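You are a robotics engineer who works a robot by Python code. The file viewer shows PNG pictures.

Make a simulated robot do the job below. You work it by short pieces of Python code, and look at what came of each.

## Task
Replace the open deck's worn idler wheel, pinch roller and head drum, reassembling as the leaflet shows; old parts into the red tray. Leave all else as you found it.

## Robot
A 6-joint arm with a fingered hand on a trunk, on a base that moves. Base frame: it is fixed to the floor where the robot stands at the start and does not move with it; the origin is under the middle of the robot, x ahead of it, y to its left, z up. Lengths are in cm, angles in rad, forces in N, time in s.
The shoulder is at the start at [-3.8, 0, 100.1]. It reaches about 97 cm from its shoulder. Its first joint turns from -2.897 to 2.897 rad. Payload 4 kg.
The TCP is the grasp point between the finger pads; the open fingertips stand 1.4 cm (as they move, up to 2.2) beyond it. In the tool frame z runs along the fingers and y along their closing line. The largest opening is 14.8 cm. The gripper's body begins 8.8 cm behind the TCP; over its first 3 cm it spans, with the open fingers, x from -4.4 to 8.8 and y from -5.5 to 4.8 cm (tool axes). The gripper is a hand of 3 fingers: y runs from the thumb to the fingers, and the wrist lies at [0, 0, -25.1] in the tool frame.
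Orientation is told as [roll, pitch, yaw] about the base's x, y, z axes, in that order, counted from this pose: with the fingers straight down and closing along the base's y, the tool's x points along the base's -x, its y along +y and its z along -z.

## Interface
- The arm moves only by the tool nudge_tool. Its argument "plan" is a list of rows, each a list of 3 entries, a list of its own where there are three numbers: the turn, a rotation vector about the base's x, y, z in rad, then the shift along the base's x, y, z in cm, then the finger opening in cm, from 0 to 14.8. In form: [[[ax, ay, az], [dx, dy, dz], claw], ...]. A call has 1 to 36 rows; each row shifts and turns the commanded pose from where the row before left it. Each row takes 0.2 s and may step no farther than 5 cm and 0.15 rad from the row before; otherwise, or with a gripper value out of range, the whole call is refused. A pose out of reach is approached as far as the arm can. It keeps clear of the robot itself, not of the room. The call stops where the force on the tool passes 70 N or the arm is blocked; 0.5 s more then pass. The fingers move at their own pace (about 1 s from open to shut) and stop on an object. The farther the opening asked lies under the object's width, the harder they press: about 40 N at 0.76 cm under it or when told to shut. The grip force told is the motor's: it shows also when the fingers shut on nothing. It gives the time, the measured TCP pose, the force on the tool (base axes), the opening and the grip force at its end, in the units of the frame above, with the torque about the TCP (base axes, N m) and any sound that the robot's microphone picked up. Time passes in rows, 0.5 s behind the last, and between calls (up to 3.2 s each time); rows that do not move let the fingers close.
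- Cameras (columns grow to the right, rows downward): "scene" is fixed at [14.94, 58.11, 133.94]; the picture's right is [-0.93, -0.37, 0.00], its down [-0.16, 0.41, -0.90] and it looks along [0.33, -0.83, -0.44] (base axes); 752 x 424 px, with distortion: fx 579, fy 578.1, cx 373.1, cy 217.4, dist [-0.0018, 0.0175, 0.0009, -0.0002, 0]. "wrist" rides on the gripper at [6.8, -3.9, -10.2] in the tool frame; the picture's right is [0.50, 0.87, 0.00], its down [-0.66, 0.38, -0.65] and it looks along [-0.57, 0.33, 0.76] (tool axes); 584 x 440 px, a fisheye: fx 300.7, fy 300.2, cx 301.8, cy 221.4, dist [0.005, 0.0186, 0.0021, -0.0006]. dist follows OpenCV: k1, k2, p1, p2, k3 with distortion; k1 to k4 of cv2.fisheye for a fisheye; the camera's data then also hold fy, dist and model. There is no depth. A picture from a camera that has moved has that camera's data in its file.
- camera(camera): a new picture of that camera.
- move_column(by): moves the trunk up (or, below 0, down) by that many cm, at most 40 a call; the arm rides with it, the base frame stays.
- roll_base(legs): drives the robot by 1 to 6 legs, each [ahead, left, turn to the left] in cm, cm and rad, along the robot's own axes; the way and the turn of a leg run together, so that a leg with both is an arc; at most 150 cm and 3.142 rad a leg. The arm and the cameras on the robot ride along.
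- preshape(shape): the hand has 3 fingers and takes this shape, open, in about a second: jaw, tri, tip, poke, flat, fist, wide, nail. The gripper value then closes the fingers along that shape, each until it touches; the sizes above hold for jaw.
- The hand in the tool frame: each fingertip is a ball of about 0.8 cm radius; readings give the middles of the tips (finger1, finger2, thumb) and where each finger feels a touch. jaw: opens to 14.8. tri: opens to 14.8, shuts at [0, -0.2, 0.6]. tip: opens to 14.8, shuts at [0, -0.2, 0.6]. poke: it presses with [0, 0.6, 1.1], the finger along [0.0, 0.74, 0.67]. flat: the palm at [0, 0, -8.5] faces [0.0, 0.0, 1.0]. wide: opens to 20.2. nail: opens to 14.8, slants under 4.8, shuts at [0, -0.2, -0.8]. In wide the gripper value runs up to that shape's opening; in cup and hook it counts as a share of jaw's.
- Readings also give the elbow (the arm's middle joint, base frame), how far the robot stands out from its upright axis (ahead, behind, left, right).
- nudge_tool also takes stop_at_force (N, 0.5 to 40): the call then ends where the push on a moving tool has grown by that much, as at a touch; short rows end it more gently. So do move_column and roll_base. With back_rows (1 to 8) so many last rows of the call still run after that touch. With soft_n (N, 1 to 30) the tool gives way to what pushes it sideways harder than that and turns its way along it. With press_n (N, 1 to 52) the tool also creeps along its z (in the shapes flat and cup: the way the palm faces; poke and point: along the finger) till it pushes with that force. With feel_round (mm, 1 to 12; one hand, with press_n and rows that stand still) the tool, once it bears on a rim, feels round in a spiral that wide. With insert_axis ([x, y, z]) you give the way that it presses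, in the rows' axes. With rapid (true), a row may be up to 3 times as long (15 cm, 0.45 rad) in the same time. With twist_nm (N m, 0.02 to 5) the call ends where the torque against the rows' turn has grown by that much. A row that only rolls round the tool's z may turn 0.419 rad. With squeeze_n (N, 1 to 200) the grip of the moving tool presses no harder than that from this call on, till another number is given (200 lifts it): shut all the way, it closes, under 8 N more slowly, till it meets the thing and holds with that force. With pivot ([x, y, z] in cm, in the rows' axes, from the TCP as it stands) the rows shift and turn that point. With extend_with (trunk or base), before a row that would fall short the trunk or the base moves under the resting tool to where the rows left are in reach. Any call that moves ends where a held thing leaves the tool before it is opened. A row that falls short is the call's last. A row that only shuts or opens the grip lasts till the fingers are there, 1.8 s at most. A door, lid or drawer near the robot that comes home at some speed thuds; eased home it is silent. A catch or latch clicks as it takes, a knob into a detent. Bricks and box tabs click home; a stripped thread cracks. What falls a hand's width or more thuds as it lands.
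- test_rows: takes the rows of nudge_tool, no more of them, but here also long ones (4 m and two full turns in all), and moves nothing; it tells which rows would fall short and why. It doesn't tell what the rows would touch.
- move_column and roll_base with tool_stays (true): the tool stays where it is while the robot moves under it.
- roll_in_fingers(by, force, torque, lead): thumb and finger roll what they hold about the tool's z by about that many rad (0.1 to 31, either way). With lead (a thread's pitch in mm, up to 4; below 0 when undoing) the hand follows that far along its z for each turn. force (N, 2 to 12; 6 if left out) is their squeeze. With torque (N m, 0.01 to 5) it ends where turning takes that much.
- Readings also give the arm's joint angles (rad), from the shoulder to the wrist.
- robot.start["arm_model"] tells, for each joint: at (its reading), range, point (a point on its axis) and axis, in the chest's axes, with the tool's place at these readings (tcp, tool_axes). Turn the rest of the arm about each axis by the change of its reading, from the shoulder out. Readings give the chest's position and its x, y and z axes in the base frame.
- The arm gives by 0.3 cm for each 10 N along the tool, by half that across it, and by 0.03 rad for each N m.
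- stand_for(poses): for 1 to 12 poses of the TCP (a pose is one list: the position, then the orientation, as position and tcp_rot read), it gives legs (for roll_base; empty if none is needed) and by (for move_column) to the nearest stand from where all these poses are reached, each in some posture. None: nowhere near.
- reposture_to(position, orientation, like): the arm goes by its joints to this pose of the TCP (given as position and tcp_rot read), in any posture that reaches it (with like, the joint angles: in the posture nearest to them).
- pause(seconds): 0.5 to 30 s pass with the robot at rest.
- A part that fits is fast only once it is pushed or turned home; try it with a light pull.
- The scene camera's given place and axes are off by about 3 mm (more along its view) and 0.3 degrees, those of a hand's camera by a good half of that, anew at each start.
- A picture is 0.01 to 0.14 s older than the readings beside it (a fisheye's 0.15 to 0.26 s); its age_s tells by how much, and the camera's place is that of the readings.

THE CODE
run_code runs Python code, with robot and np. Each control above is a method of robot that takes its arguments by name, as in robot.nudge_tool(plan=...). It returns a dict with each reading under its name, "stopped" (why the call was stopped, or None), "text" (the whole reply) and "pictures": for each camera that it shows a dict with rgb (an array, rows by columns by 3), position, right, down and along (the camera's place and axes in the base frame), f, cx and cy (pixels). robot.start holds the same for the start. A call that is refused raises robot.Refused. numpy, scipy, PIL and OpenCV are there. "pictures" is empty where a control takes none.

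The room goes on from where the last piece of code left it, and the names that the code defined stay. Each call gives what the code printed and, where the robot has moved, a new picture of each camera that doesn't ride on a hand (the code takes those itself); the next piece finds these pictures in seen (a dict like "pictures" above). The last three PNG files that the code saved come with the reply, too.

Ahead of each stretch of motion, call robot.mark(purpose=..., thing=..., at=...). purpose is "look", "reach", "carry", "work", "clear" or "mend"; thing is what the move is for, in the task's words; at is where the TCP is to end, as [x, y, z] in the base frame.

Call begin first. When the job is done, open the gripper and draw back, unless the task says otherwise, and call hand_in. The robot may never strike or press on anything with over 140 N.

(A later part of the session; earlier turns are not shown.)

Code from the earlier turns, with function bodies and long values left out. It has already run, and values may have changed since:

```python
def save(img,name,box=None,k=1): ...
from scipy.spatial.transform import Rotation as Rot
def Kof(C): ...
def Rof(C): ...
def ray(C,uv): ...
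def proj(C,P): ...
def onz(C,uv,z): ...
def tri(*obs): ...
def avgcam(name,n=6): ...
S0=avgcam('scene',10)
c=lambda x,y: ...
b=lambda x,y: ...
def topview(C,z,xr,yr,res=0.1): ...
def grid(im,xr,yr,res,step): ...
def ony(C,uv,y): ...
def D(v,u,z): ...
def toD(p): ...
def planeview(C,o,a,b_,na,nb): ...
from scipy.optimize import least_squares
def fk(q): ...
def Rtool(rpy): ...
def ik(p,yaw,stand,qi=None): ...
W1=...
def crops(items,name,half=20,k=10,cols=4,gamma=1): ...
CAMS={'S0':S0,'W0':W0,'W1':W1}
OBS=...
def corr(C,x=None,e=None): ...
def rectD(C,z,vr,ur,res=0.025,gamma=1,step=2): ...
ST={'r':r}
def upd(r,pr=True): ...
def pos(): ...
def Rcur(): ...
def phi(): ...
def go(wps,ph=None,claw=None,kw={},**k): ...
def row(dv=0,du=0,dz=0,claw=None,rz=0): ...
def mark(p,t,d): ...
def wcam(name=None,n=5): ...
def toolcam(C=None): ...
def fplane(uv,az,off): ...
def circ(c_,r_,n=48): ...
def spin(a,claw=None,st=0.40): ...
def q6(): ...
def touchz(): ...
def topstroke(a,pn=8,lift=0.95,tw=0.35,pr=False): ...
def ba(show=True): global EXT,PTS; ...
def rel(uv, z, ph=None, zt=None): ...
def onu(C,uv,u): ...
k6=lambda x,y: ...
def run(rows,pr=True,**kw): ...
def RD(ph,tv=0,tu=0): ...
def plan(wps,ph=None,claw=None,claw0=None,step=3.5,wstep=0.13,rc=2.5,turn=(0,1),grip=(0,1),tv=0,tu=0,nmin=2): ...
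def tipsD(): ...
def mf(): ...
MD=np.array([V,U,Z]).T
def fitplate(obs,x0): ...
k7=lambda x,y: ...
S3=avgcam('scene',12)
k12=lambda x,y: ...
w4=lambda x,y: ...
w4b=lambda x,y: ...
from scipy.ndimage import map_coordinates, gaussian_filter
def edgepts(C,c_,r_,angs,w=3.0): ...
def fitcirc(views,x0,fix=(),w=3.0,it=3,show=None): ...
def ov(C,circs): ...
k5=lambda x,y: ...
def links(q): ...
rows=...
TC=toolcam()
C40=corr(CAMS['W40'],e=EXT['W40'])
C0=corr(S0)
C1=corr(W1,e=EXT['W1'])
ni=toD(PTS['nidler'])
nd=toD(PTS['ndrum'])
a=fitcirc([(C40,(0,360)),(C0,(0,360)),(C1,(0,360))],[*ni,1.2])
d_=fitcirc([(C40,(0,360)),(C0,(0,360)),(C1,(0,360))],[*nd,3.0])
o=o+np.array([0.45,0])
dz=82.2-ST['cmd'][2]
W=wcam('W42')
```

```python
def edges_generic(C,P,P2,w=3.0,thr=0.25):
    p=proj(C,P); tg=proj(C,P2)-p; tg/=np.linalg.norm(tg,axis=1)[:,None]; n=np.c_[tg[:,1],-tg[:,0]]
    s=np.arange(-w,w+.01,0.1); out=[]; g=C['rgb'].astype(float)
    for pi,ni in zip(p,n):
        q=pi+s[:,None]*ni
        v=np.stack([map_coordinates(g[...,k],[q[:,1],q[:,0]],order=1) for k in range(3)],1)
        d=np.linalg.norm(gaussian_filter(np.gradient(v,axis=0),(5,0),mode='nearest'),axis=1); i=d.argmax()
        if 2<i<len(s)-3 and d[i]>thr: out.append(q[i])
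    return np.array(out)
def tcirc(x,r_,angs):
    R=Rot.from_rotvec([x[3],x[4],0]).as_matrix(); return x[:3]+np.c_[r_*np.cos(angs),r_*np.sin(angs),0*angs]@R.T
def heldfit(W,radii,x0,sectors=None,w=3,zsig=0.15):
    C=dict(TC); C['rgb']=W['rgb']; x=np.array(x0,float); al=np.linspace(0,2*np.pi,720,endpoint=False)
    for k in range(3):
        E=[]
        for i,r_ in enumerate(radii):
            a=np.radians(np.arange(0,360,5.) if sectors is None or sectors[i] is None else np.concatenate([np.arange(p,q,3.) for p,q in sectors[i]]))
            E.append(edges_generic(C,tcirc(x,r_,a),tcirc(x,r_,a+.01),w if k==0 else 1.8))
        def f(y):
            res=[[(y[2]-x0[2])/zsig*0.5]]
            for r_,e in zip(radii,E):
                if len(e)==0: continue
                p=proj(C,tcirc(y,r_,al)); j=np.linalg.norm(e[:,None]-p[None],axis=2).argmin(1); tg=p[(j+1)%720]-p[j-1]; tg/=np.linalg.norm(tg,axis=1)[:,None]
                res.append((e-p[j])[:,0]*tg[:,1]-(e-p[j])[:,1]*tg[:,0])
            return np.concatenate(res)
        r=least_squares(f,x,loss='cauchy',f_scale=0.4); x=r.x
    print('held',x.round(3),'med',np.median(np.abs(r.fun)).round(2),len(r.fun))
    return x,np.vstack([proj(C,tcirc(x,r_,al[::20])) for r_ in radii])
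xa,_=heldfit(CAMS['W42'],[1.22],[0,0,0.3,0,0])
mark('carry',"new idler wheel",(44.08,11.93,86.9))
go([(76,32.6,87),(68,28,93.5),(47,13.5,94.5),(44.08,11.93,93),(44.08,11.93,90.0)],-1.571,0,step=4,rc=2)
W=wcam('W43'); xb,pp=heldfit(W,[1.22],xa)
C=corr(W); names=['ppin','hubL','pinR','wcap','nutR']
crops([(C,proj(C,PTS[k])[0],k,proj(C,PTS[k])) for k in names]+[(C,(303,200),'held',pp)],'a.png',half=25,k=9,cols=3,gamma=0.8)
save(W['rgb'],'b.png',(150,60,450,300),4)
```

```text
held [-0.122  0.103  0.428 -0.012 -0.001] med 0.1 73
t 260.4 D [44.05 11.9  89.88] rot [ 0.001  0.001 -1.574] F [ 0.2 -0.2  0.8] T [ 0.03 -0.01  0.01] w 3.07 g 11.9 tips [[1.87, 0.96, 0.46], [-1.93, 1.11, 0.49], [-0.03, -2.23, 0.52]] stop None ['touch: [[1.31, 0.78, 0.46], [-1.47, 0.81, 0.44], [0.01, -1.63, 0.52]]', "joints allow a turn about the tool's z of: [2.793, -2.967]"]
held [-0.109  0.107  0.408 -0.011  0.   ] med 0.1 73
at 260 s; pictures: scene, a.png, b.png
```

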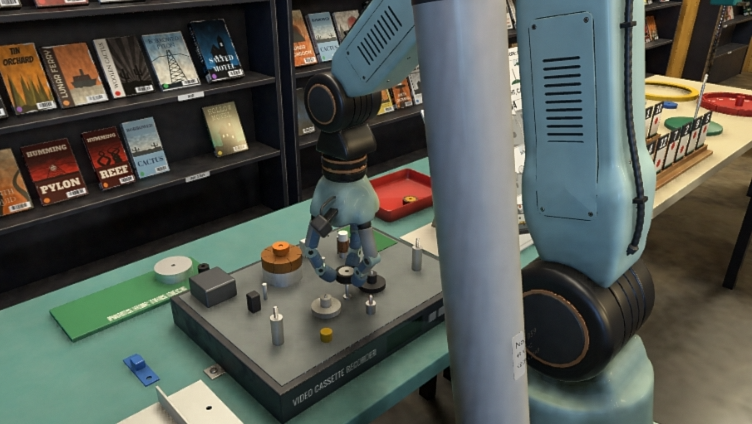

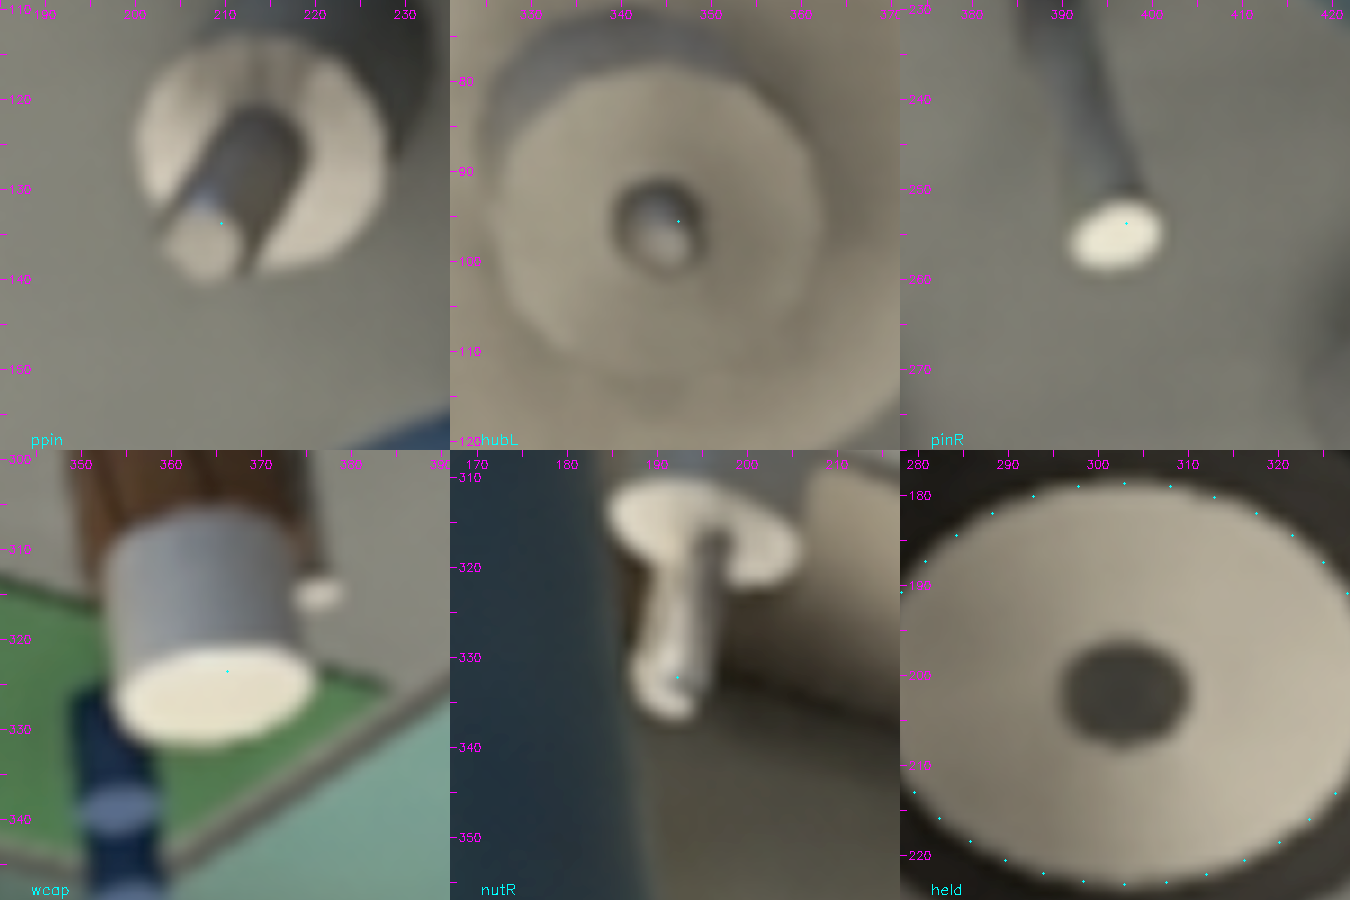

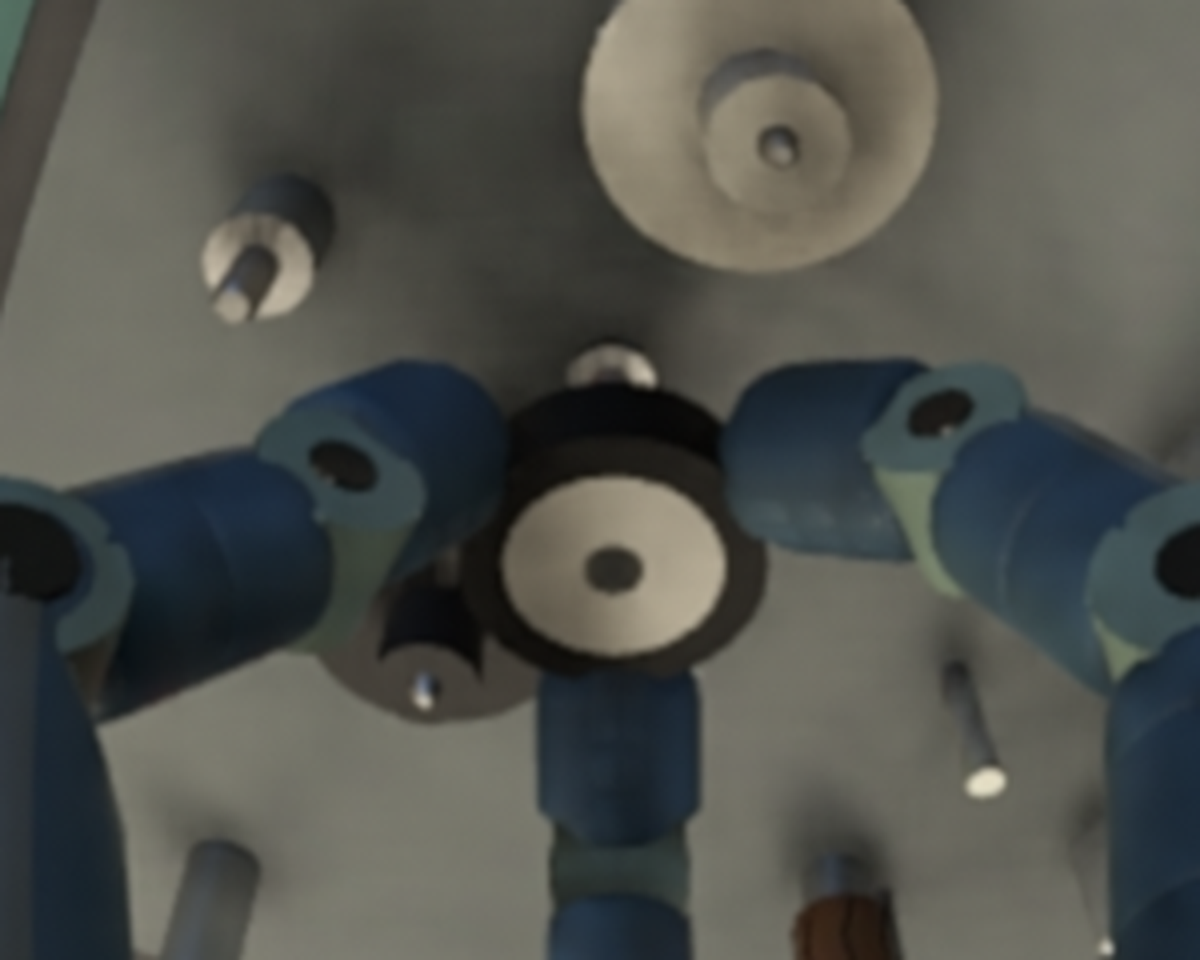

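```python
OBS['W43']=dict(ppin=(207.5,136.4),hubL=(344.8,97.8),pinR=(396.0,255.2),wcap=(364.7,326.2),nutR=(190.8,335.0))
ba(); TC=toolcam()
def heldworld(name,xt):
    # tool-frame point -> deck frame, with this view's fitted pose
    C=corr(CAMS[name],e=EXT[name]); q=Rof(TC)@(np.array(xt)-TC['position']); return toD(C['position']+Rof(C).T@q)
S=avgcam('scene',8); CS=corr(S); C=corr(CAMS['W43'],e=EXT['W43'])
h=heldworld('W43',xb[:3]); print('wrist only',h,'hand',heldworld('W43',[0,0,0]),pos(),ST['cmd'])
h2=fitcirc([(C,(0,360)),(CS,(60,300))],[*h,1.22])
print('pin',toD(PTS['ipin']))
crops([(CS,(347,283),'',np.r_[ov(CS,[h2]),proj(CS,PTS['ipin']),proj(CS,D(*h2[:2],88.3))])],'a.png',half=22,k=18,cols=1,gamma=0.8)
```

```text
S0 0.2 nutR; W0 0.21 knob; W1 0.11 wcap; W2 0.48 wcap; W3 0.0 nutL; W5 0.04 nutL; W8 0.03 nutR; W9 0.06 nutR; W10 0.07 nutR; W12 0.12 nutR; W23 0.32 hubL; S3 0.43 ycap; W28 0.36 blk; S4 0.12 ycapP; W24 0.38 blk; W27 0.04 ycapP; W35 0.28 ipin; W36 0.31 ipin; S6 0.15 ppin; W40 0.04 nidler; W43 0.3 pinR; 
 {'s': array([ 0.071, -0.065,  0.462,  0.001,  0.004,  0.009]), 'w': array([-0.054, -0.04 , -0.049,  0.   ,  0.001, -0.   ])}
blk [42.13 11.97 88.15]; holeL [43.52 16.44 89.22]; holeR [43.54  7.47 89.23]; hubL [43.55 16.43 87.71]; ipin [44.08 11.93 87.34]; knob [55.33 15.48 90.57]; ndrum [74.31 24.78 82.56]; nidler [75.6  32.79 81.92]; nutL [42.51 25.42 90.62]; nutR [42.6  -1.52 90.62]; pinR [52.03  9.99 87.64]; ppin [39.09 11.91 87.75]; wcap [53.59  4.47 89.49]; ycap [39.03 12.04 88.31]; ycapP [38.88 20.21 86.09]; 
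wrist only [44.079 11.967 89.603] hand [43.972 12.075 90.01 ] [44.051 11.902 89.88 ] [44.073 11.923 89.97 ]
circle [44.07 11.98 89.63  1.22] med res 0.1 100
pin [44.082 11.931 87.344]
at 260 s; pictures: a.png
```

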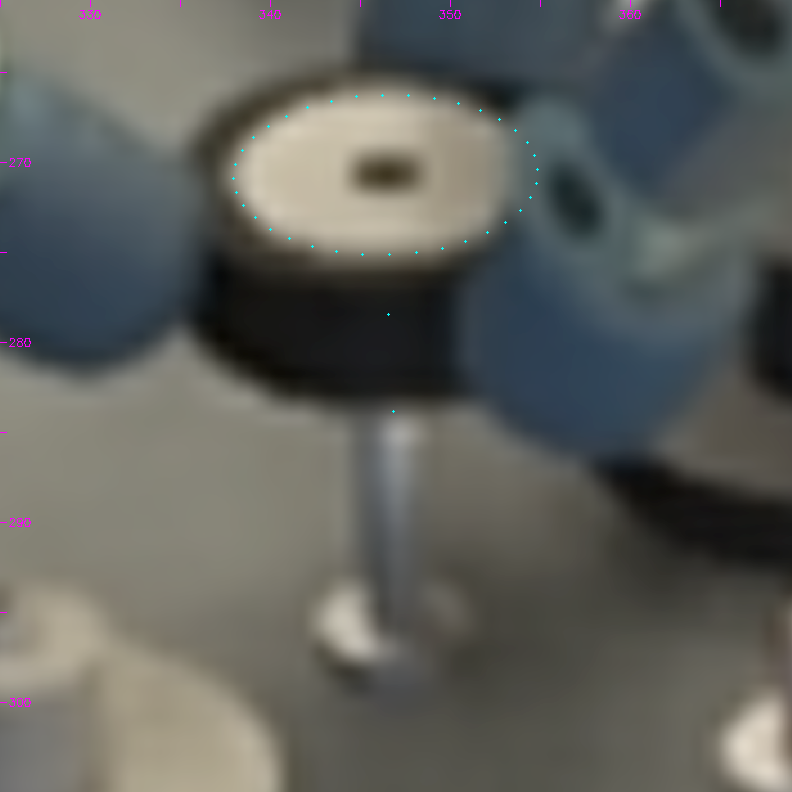

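```python
r=run([row(0.01,-0.04,-0.5),row(dz=-0.35),row(dz=-0.25),row(dz=-0.25),row(dz=-0.3),row(dz=-0.4),row(dz=-0.4),row(dz=-0.3),row(dz=-0.2),row(dz=-0.15)],stop_at_force=3)
print(tipsD(),touchz())
W=wcam('W44'); save(W['rgb'],'a.png',(150,100,450,340),4); xc,_=heldfit(W,[1.22],xb)
```

```text
t 262.7 D [44.2  11.94 86.94] rot [-0.003  0.001 -1.572] F [-0.  -0.1 -0.1] T [ 0.02 -0.01  0.02] w 3.07 g 12.1 tips [[1.87, 0.96, 0.46], [-1.93, 1.11, 0.49], [-0.03, -2.23, 0.52]] stop None ['touch: [[1.31, 0.85, 0.56], [-1.5, 0.78, 0.51], [0.03, -1.76, 0.48]]', "joints allow a turn about the tool's z of: [2.967, -2.967]"]
[[45.16 13.81 86.48]
 [45.31 10.01 86.44]
 [41.97 11.91 86.43]] [86.38 86.43 86.47]
held [-0.101  0.103  0.405 -0.011  0.001] med 0.1 73
at 263 s; pictures: scene, a.png
```

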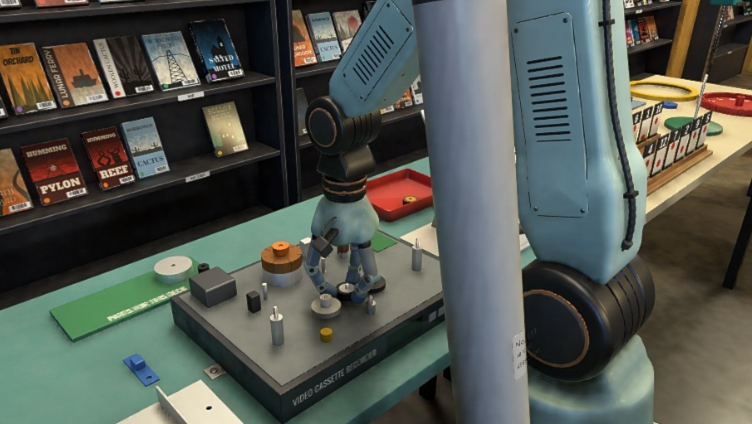

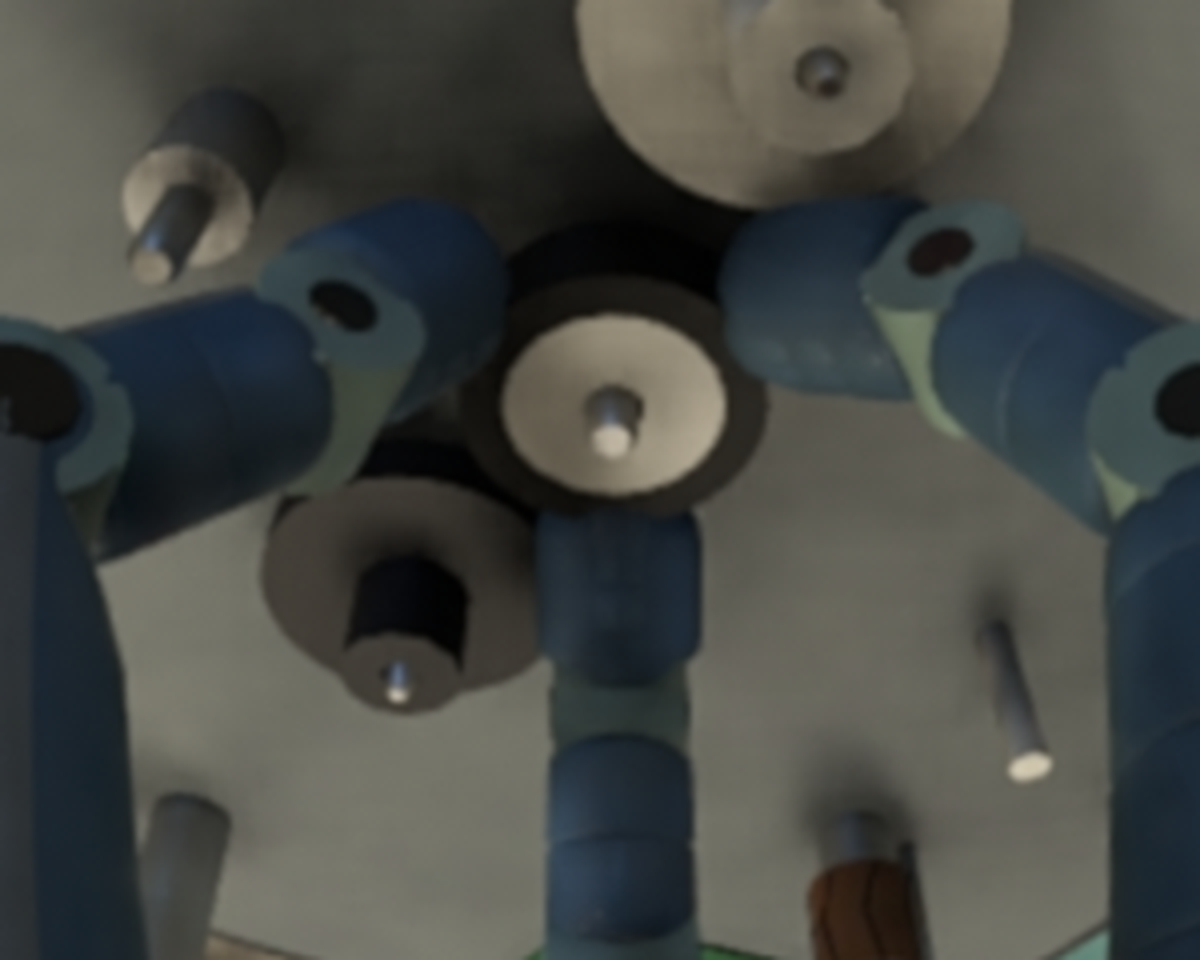

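```python
r=run([row(dz=-0.12),row(dz=-0.12),row(dz=-0.1),row(dz=-0.1)],stop_at_force=3)
print(tipsD(),touchz())
mark('clear',"new idler wheel",(44.1,11.95,90))
run([row(claw=3.5,dz=0.08),row(claw=3.9,dz=0.15),row(claw=4.0,dz=0.2)])
W=wcam('W45'); save(W['rgb'],'a.png',(150,100,450,340),4)
S=avgcam('scene',8)
crops([(CAMS['S6'],(347,290),'old'),(S,(347,290),'new')],'b.png',half=18,k=16,cols=2,gamma=0.8)
```

```text
t 263.9 D [44.18 11.86 86.64] rot [-0.001  0.001 -1.572] F [-0.4 -0.1 -0.5] T [-0.01  0.02 -0.01] w 3.11 g 11.6 tips [[1.77, 1.09, 0.46], [-1.93, 1.11, 0.49], [-0.03, -2.23, 0.52]] stop stopped in row 4: the force on the tool changed by as much as was asked; the commanded pose now lies on the row's line, as far along as the tool got ['touch: [[1.28, 0.83, 0.58], [-1.56, 0.82, 0.49], [-0.02, -1.73, 0.53]]', "joints allow a turn about the tool's z of: [2.967, -2.967]", "stopped in row 4: the force on the tool changed by as much as was asked; the commanded pose now lies on the row's line, as far along as the tool got"]
[[45.27 13.63 86.18]
 [45.29  9.93 86.15]
 [41.95 11.83 86.12]] [86.06 86.15 86.11]
t 265.0 D [44.11 11.95 87.1 ] rot [-0.001  0.001 -1.572] F [-0.5  0.6 -0.5] T [ 0.    0.01 -0.02] w 3.94 g 0.0 tips [[2.2, 1.34, 0.48], [-2.37, 1.29, 0.45], [0.0, -2.65, 0.53]] stop None ["joints allow a turn about the tool's z of: [2.967, -2.967]"]
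at 265 s; pictures: scene, a.png, b.png
```

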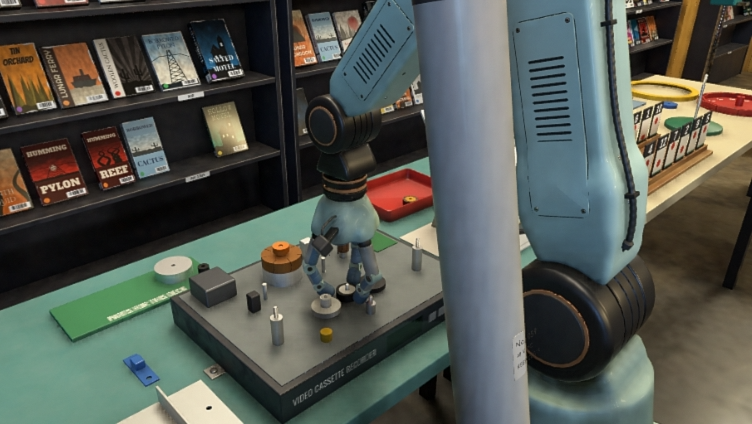

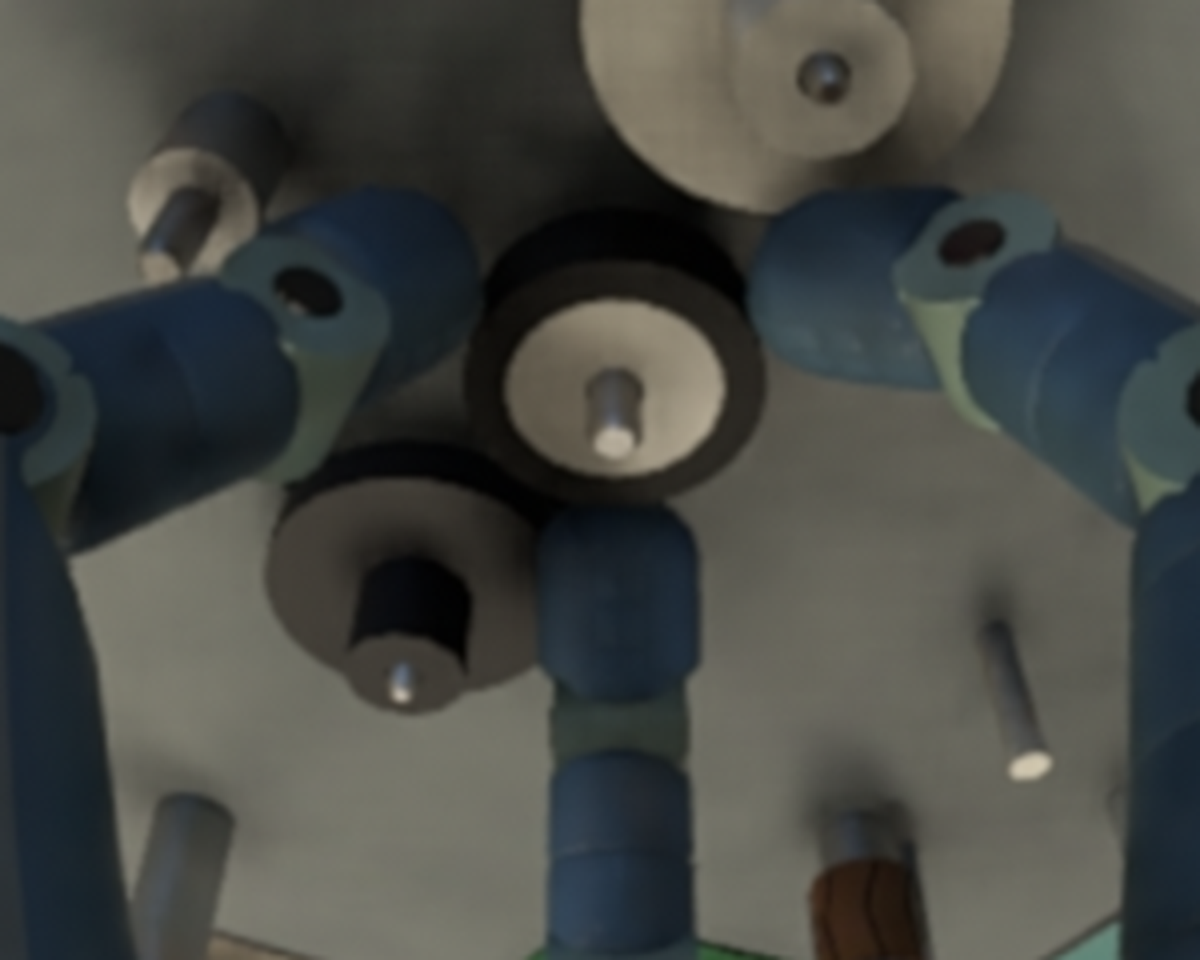

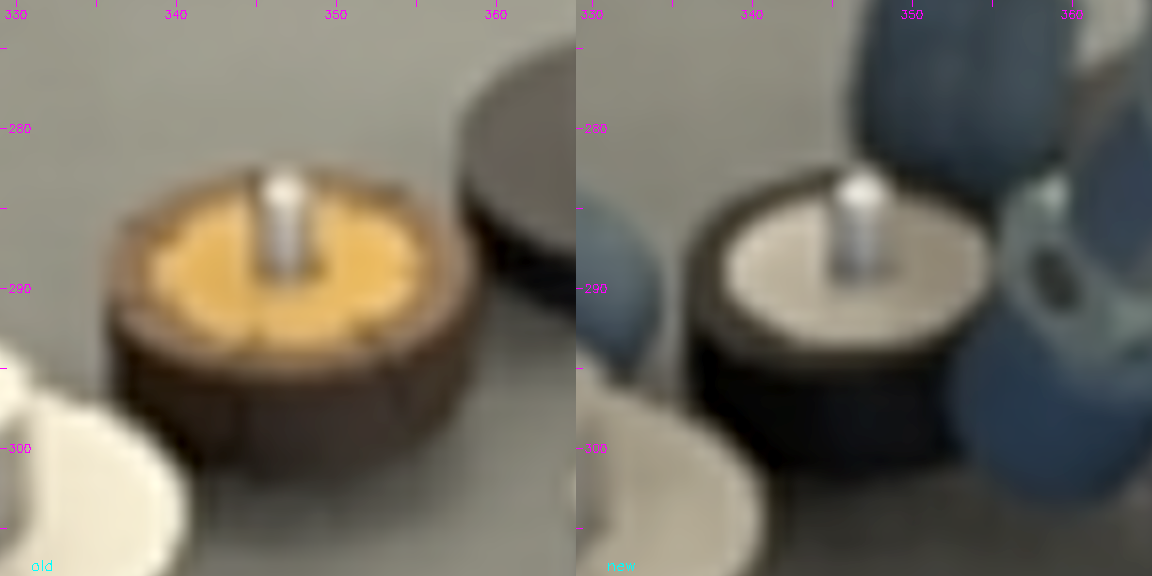

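```python
C34=corr(CAMS['W34']); blk=toD(onz(C34,w4b(648,416),81.5)); print(blk)
mark('reach',"blue idler link",(blk[0]-0.2,blk[1],81.8))
go([(44.2,12,92),(46,15,94),(54,34,93.5),(blk[0]-0.2,blk[1],88),(blk[0]-0.2,blk[1],83.8)],-1.571,2.4,step=4,grip=(0.15,0.5),rc=2)
W=wcam('W46'); save(W['rgb'],'a.png',(150,100,450,340),4)
```

```text
[56.541 38.946 81.5  ]
t 267.9 D [56.16 39.05 83.77] rot [-0.003  0.001 -1.572] F [-0.1  0.4  0.2] T [-0.04  0.01 -0.02] w 2.54 g 0.1 tips [[1.65, 0.96, 0.56], [-1.74, 1.03, 0.62], [0.08, -2.02, 0.61]] stop None ["joints allow a turn about the tool's z of: [2.269, -3.665]"]
at 268 s; pictures: scene, a.png
```

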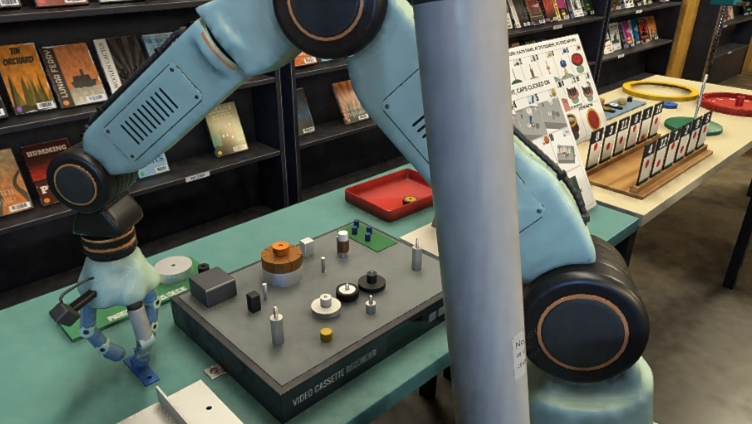

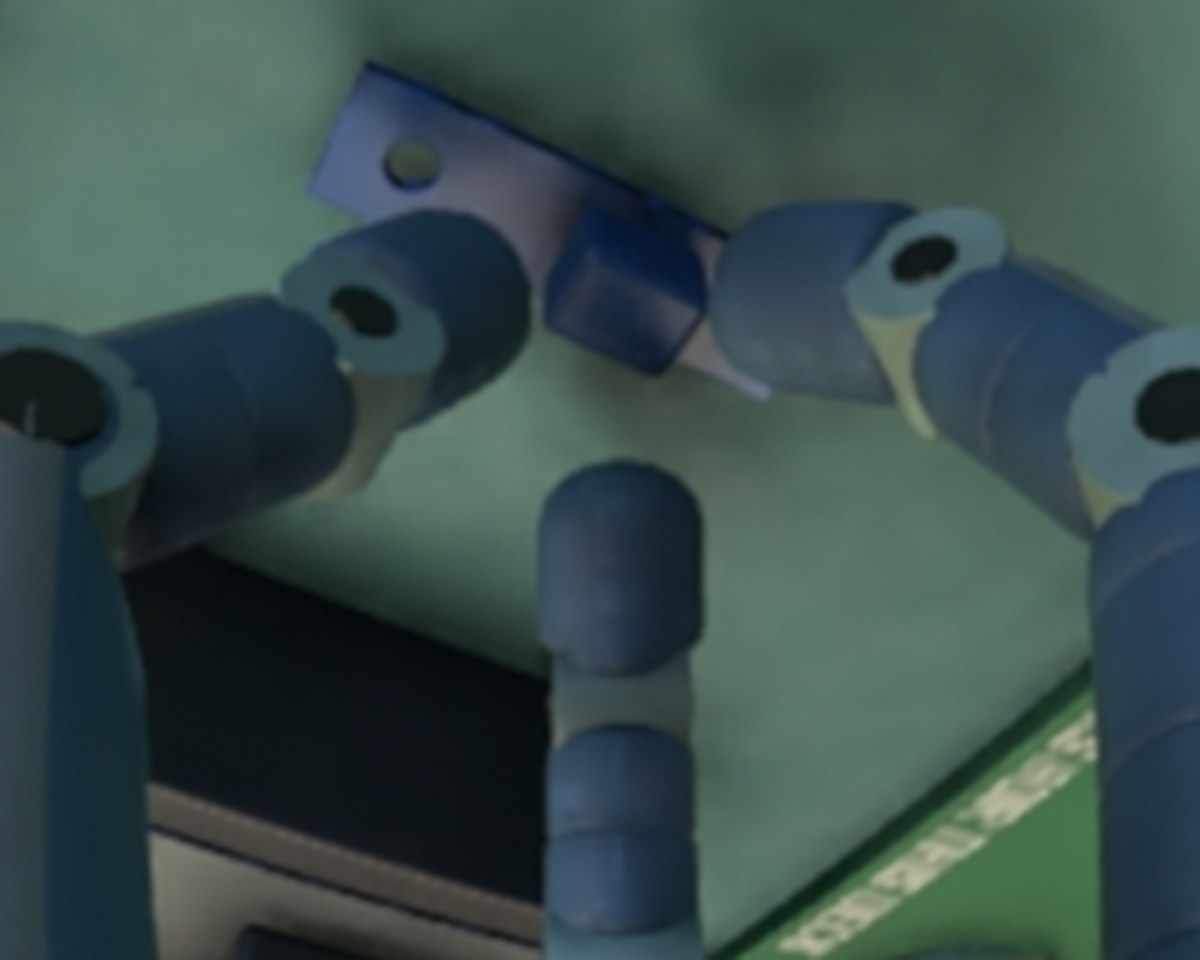

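```python
LM=dict(FL=(-4.1,.99,0),FR=(-4.1,-.99,0),BL=(2.94,.99,0),BR=(2.94,-.99,0),hF=(-3.05,0,0),hB=(1.95,0,0),k1=(-.81,.58,1.18),k2=(.81,.58,1.18),k3=(.81,-.58,1.18),k4=(-.81,-.58,1.18))
def fitmodel(M,obs,x0,prior=None):
    def f(x):
        R=Rot.from_rotvec(x[3:]).as_matrix(); res=[]
        for C,o in obs:
            P=(np.array([M[k] for k in o])@R.T+x[:3])@MD.T
            res.append((proj(C,P)-np.array(list(o.values()))).ravel()/0.5)
        if prior is not None: res.append((x-x0)/prior)
        return np.concatenate(res)
    r=least_squares(f,x0,loss='soft_l1'); print('fit',r.x,'res px',(np.abs(r.fun).max()*.5).round(1),(np.sqrt((r.fun**2).mean())*.5).round(2)); return r.x
o46=dict(FL=w4b(367,66),FR=w4b(309,189),hF=w4b(412,164),k1=w4b(594,259),k2=w4b(705,314),k3=w4b(655,374),k4=w4b(546,320),BR=w4b(769,401))
xl=fitmodel(LM,[(corr(CAMS['W46']),o46)],np.r_[56.4,39,80.33,0,0,0],prior=np.array([9,9,.08,.005,.005,9]))
o=xl[:2]-pos()[:2]-np.array([0.25,0]); print(o,ST['cmd'])
dz=xl[2]+1.45-ST['cmd'][2]
r=run([row(o[0],o[1],dz*.35,rz=xl[5]),row(0,0,dz*.3),row(0,0,dz*.2),row(0,0,dz*.15)],stop_at_force=4)
print(tipsD(),touchz())
assert pos()[2]<82.05
run([row(claw=0),row(claw=0)],squeeze_n=10); run([row(),row()])
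print(mf(),tipsD(),touchz())
W=wcam('W47'); save(W['rgb'],'a.png',(150,100,450,340),4)
```

```text
fit [56.315 39.116 80.357  0.004  0.002  0.002] res px 2.1 0.74
[-0.09   0.068] [56.295 38.971 83.792]
t 269.2 D [56.13 39.11 81.81] rot [-0.003  0.001 -1.572] F [-0.3 -0.7  0.1] T [ 0.01 -0.   -0.01] w 2.54 g 0.1 tips [[1.65, 0.96, 0.56], [-1.74, 1.03, 0.62], [0.08, -2.02, 0.61]] stop None ["joints allow a turn about the tool's z of: [2.269, -3.665]"]
[[57.09 40.76 81.25]
 [57.15 37.37 81.19]
 [54.1  39.19 81.21]] None
t 270.6 D [56.14 39.12 81.86] rot [-0.001  0.001 -1.572] F [-0.1  0.   1.2] T [ 0.04 -0.01  0.01] w 1.4 g 9.8 tips [[1.09, 0.54, 0.62], [-1.39, 0.7, 0.47], [0.1, -1.23, 0.52]] stop None ['mean force: [0.12, -0.01, 0.38]', 'touch: [[0.61, 0.56, 0.75], [-0.83, 0.75, 0.53], [0.02, -0.7, 0.44]]', "joints allow a turn about the tool's z of: [2.269, -3.665]"]
t 271.1 D [56.13 39.11 81.85] rot [-0.001  0.001 -1.572] F [0.2 0.3 0.9] T [ 0.02 -0.05  0.01] w 1.39 g 10.0 tips [[1.09, 0.54, 0.62], [-1.39, 0.7, 0.47], [0.1, -1.23, 0.52]] stop None ['mean force: [-0.28, -0.25, 0.78]', 'touch: [[0.65, 0.54, 0.72], [-0.81, 0.68, 0.63], [0.03, -0.65, 0.54]]', "joints allow a turn about the tool's z of: [2.269, -3.665]"]
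[-0.152 -0.343  0.78 ] [[56.67 40.2  81.23]
 [56.82 37.72 81.38]
 [54.9  39.21 81.33]] [81.13 81.22 81.31]
at 271 s; pictures: scene, a.png
```

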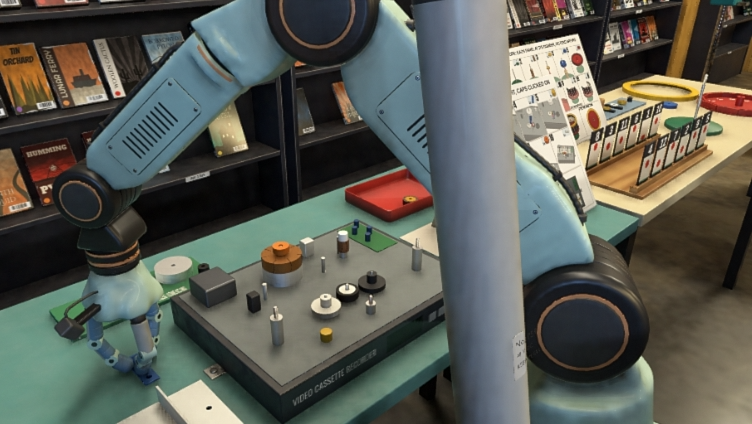

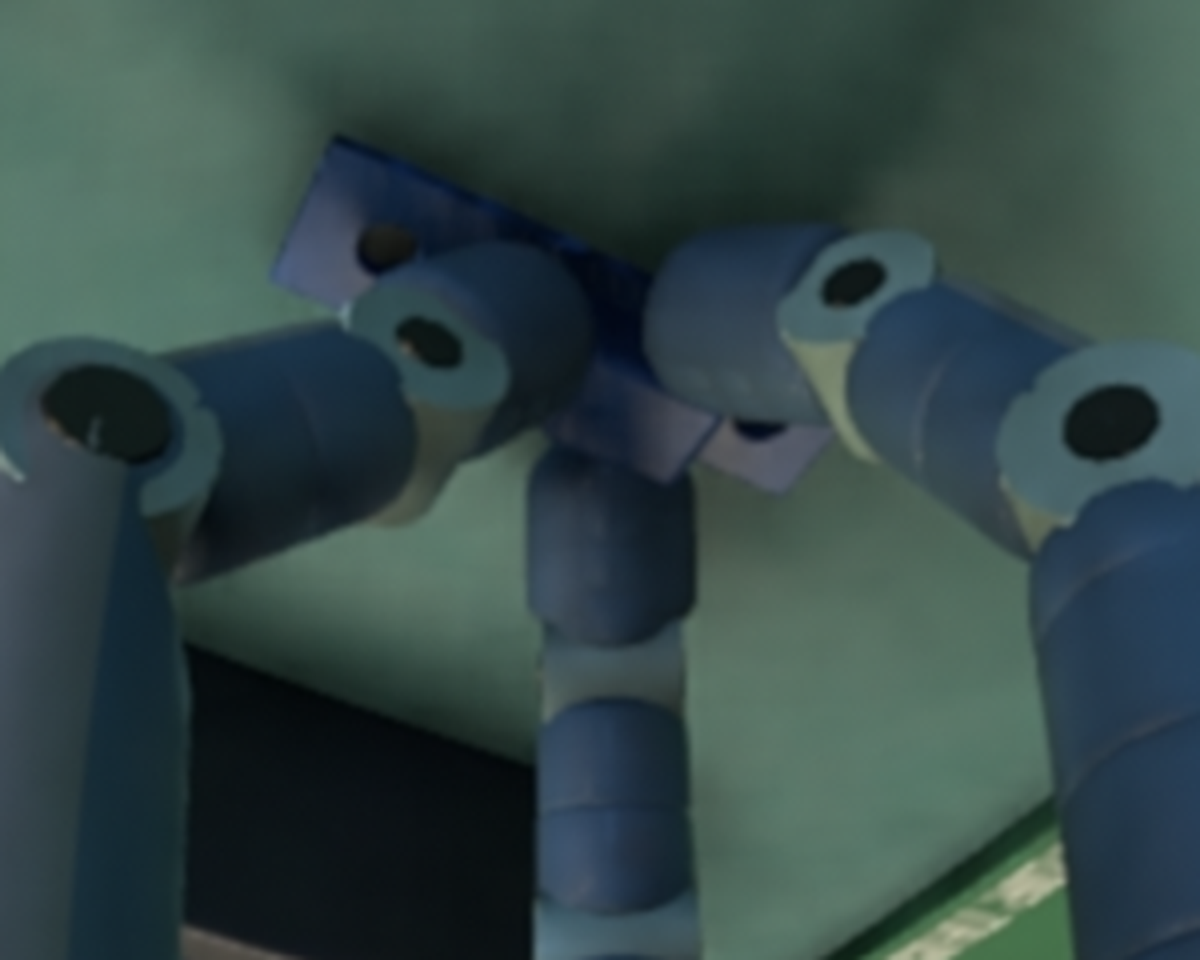

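```python
mark('carry',"blue idler link",(41.95,12.0,88.4))
go([(56.1,39,88),(53,33,94),(44,15,94.5),(41.95,12.0,93),(41.95,12.0,90.3)],-1.571,0,step=4,rc=2)
W=wcam('W48',8); save(np.clip((W['rgb']/255.)**0.75*255,0,255).astype(np.uint8),'b.png',(200,110,380,240),7)
C=corr(W); names=['hubL','pinR','wcap','nutR']
crops([(C,proj(C,PTS[k])[0],k,proj(C,PTS[k])) for k in names],'a.png',half=20,k=9,cols=4,gamma=0.8)
S=avgcam('scene',8); CAMS['S8']=S; save(np.clip((S['rgb']/255.)**0.75*255,0,255).astype(np.uint8),'c.png',(325,260,395,320),16)
```

```text
t 273.9 D [42.11 12.   90.25] rot [-0.003  0.001 -1.572] F [-0.   1.1  0.7] T [-0.03 -0.01 -0.01] w 1.37 g 10.2 tips [[1.12, 0.58, 0.67], [-1.27, 0.68, 0.53], [-0.08, -1.2, 0.38]] stop None ['touch: [[0.63, 0.55, 0.63], [-0.85, 0.67, 0.52], [0.0, -0.61, 0.59]]', "joints allow a turn about the tool's z of: [2.793, -2.967]"]
at 274 s; pictures: scene, b.png, a.png, c.png
```

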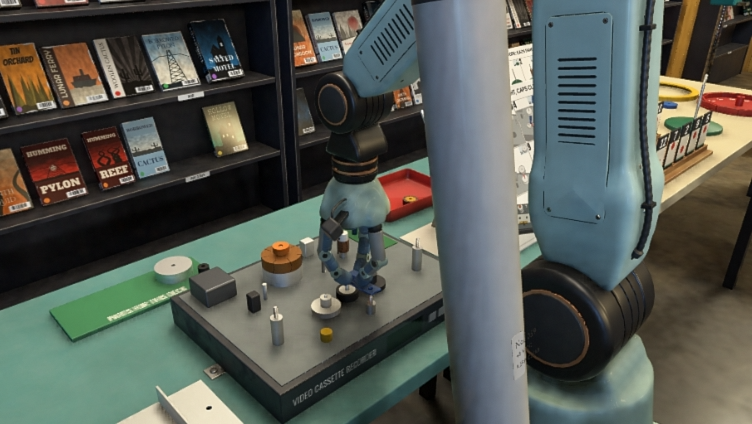

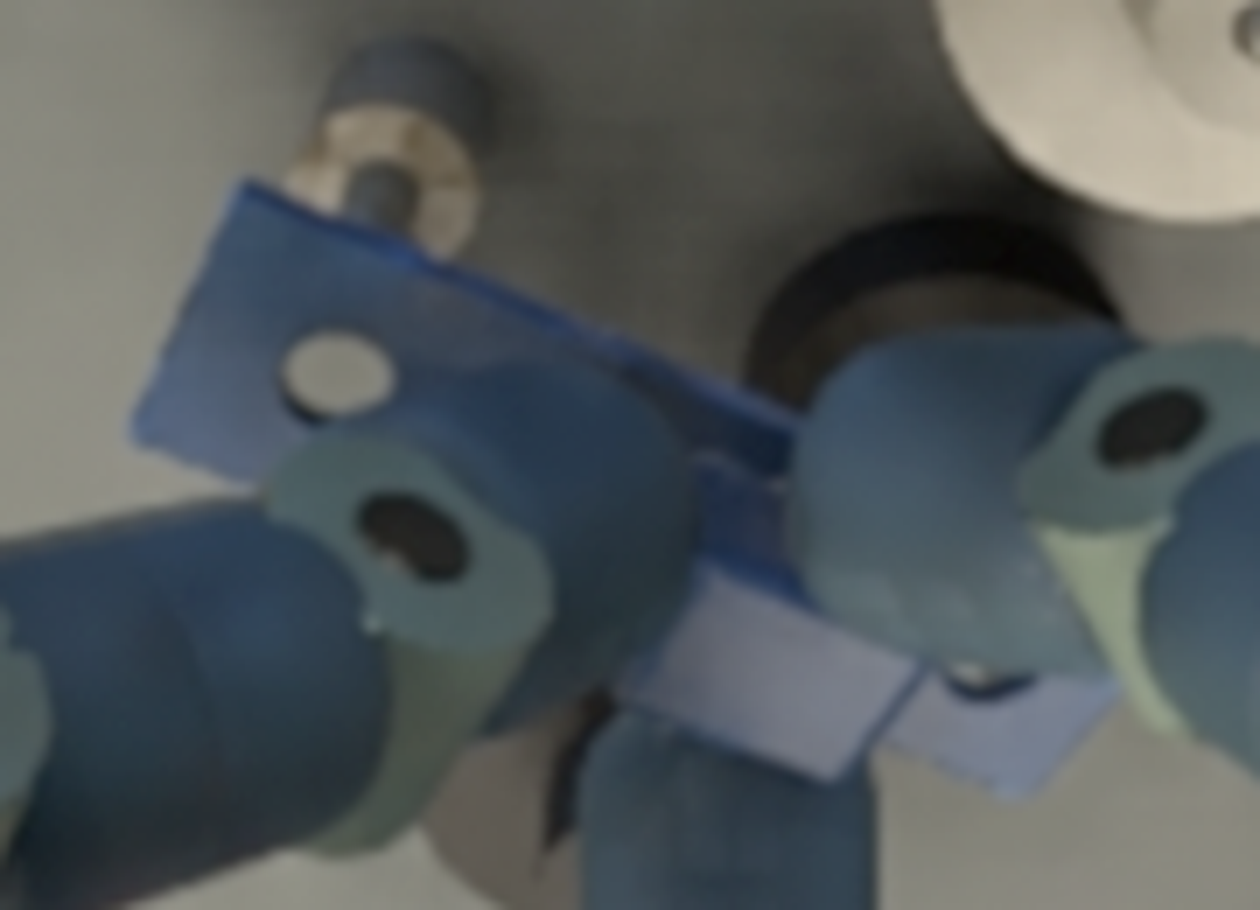

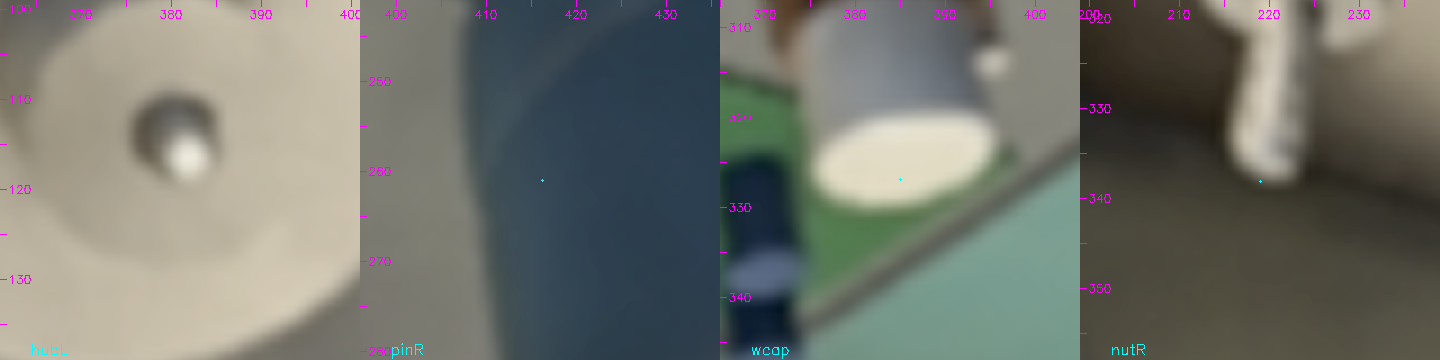

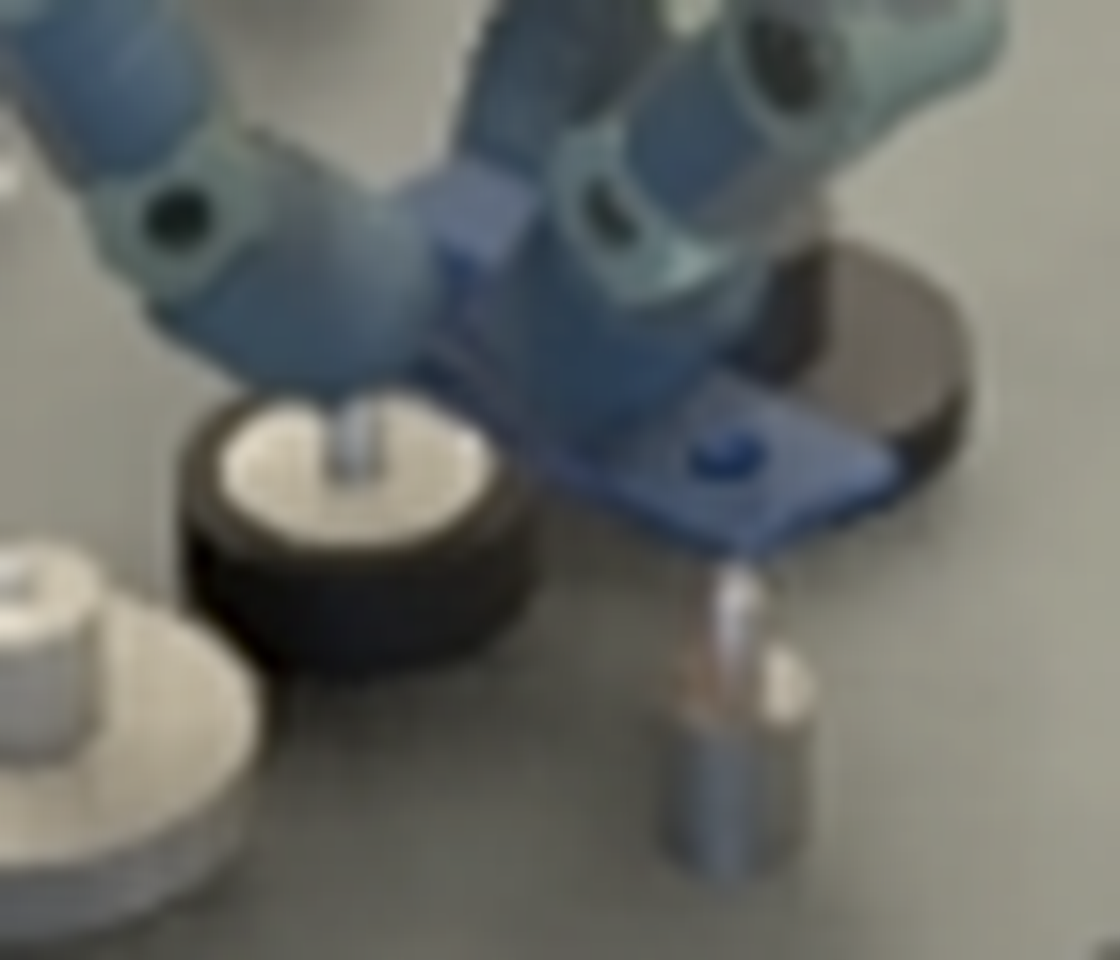

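```python
w7=lambda x,y:(200+x/7-.43,110+y/7-.43)
OBS['W48']=dict(hubL=(381.8,116.4),wcap=(385.4,324.9),nutR=(219.8,336.4),boss=w7(382,190))
OBS['W35']['boss']=w4(230,235); OBS['W43']['boss']=(213.9,125.6); OBS['S6']['boss']=(370.4,302.5)
ba(); TC=toolcam()
C=corr(CAMS['W48'],e=EXT['W48']); k16=lambda x,y:(325+x/16-.47,260+y/16-.47)
o48=dict(FL=w7(243,186),FR=w7(130,437),hF=w7(338,379),BR=w7(1017,800),k2=w7(925,660),k3=w7(833,782),k4=w7(620,692),hB=w7(988,661))
x48=fitmodel(LM,[(C,o48),(corr(CAMS['S8']),dict(hF=k16(728,453),FR=k16(905,467)))],np.r_[42.1,12,88.8,0,0,0],prior=np.array([9,9,.2,.1,.1,9]))
o28=dict(FL=w4(367,221),FR=w4(307,345),BR=w4(762,554),hF=w4(408,318),k1=w4(587,405),k2=w4(699,458),k3=w4(652,526),k4=w4(541,468))
x28=fitmodel(LM,[(corr(CAMS['W28'],e=EXT['W28']),o28),(corr(S3),dict(FL=k12(912,625),FR=k12(1033,563),BL=k12(515,398)))],np.r_[42.1,12,86.95,0,0,0],prior=np.array([9,9,.1,.01,.01,9]))
def mp(M,x,k,dz=0): return x[:3]+Rot.from_rotvec(x[3:]).apply(np.array(M[k])+[0,0,dz])
for k in ('hF','hB'): print(k,mp(LM,x48,k,-0.3),mp(LM,x28,k))
print(toD(PTS['ppin']),toD(PTS['boss']),toD(PTS['ipin']))
```

```text
S0 0.21 nutR; W0 0.21 knob; W1 0.14 wcap; W2 0.49 wcap; W3 0.0 nutL; W5 0.04 nutL; W8 0.03 nutR; W9 0.06 nutR; W10 0.07 nutR; W12 0.09 nutR; W23 0.37 hubL; S3 0.42 ycap; W28 0.36 blk; S4 0.13 ycapP; W24 0.4 blk; W27 0.05 ycapP; W35 0.5 boss; W36 0.36 ipin; S6 0.23 boss; W40 0.04 nidler; W43 0.3 pinR; W48 0.47 boss; 
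 {'s': array([ 0.061, -0.059,  0.475,  0.001,  0.004,  0.009]), 'w': array([-0.058, -0.037, -0.049,  0.   ,  0.001, -0.001])}
blk [42.12 11.99 88.16]; boss [39.08 11.95 86.54]; holeL [43.53 16.44 89.21]; holeR [43.54  7.47 89.22]; hubL [43.54 16.44 87.72]; ipin [44.06 11.96 87.37]; knob [55.33 15.49 90.56]; ndrum [74.3  24.78 82.56]; nidler [75.6  32.79 81.92]; nutL [42.51 25.42 90.61]; nutR [42.61 -1.52 90.61]; pinR [52.   10.01 87.65]; ppin [39.08 11.94 87.76]; wcap [53.59  4.47 89.47]; ycap [39.04 12.04 88.3 ]; ycapP [38.88 20.22 86.09]; 
fit [42.231 11.895 88.981  0.007  0.072 -0.012] res px 2.2 0.7
fit [42.13  11.965 86.883  0.005  0.009  0.011] res px 1.1 0.45
hF [39.168 11.931 88.9  ] [39.08  11.931 86.912]
hB [44.154 11.875 88.542] [44.079 11.987 86.865]
[39.077 11.936 87.761] [39.083 11.948 86.542] [44.06  11.959 87.366]
at 274 s; pictures: none, as the robot has not moved
```

```python
r=run([row(-0.09,0.05,-0.45,rz=0.014),row(dz=-0.35),row(dz=-0.25),row(dz=-0.2),row(dz=-0.2),row(dz=-0.25),row(dz=-0.2),row(dz=-0.15),row(dz=-0.12),row(dz=-0.1)],stop_at_force=2.5)
print(tipsD(),touchz())
W=wcam('W49',8); save(np.clip((W['rgb']/255.)**0.75*255,0,255).astype(np.uint8),'b.png',(200,110,380,240),7)
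S=avgcam('scene',8); save(np.clip((S['rgb']/255.)**0.75*255,0,255).astype(np.uint8),'c.png',(325,260,395,320),16)
```

```text
t 276.2 D [41.99 12.   88.58] rot [-0.001  0.    -1.559] F [-0.6 -0.7 -0.7] T [-0.   -0.01  0.01] w 1.33 g 10.3 tips [[1.12, 0.58, 0.67], [-1.27, 0.68, 0.53], [-0.08, -1.2, 0.38]] stop stopped in row 9: the force on the tool changed by as much as was asked; the commanded pose now lies on the row's line, as far along as the tool got ['touch: [[0.62, 0.57, 0.65], [-0.82, 0.77, 0.63], [-0.04, -0.7, 0.61]]', "joints allow a turn about the tool's z of: [2.967, -2.967]", "stopped in row 9: the force on the tool changed by as much as was asked; the commanded pose now lies on the row's line, as far along as the tool got"]
[[42.55 13.13 87.91]
 [42.68 10.74 88.05]
 [40.79 11.91 88.2 ]] [87.93 87.95 87.97]
at 276 s; pictures: scene, b.png, c.png
```

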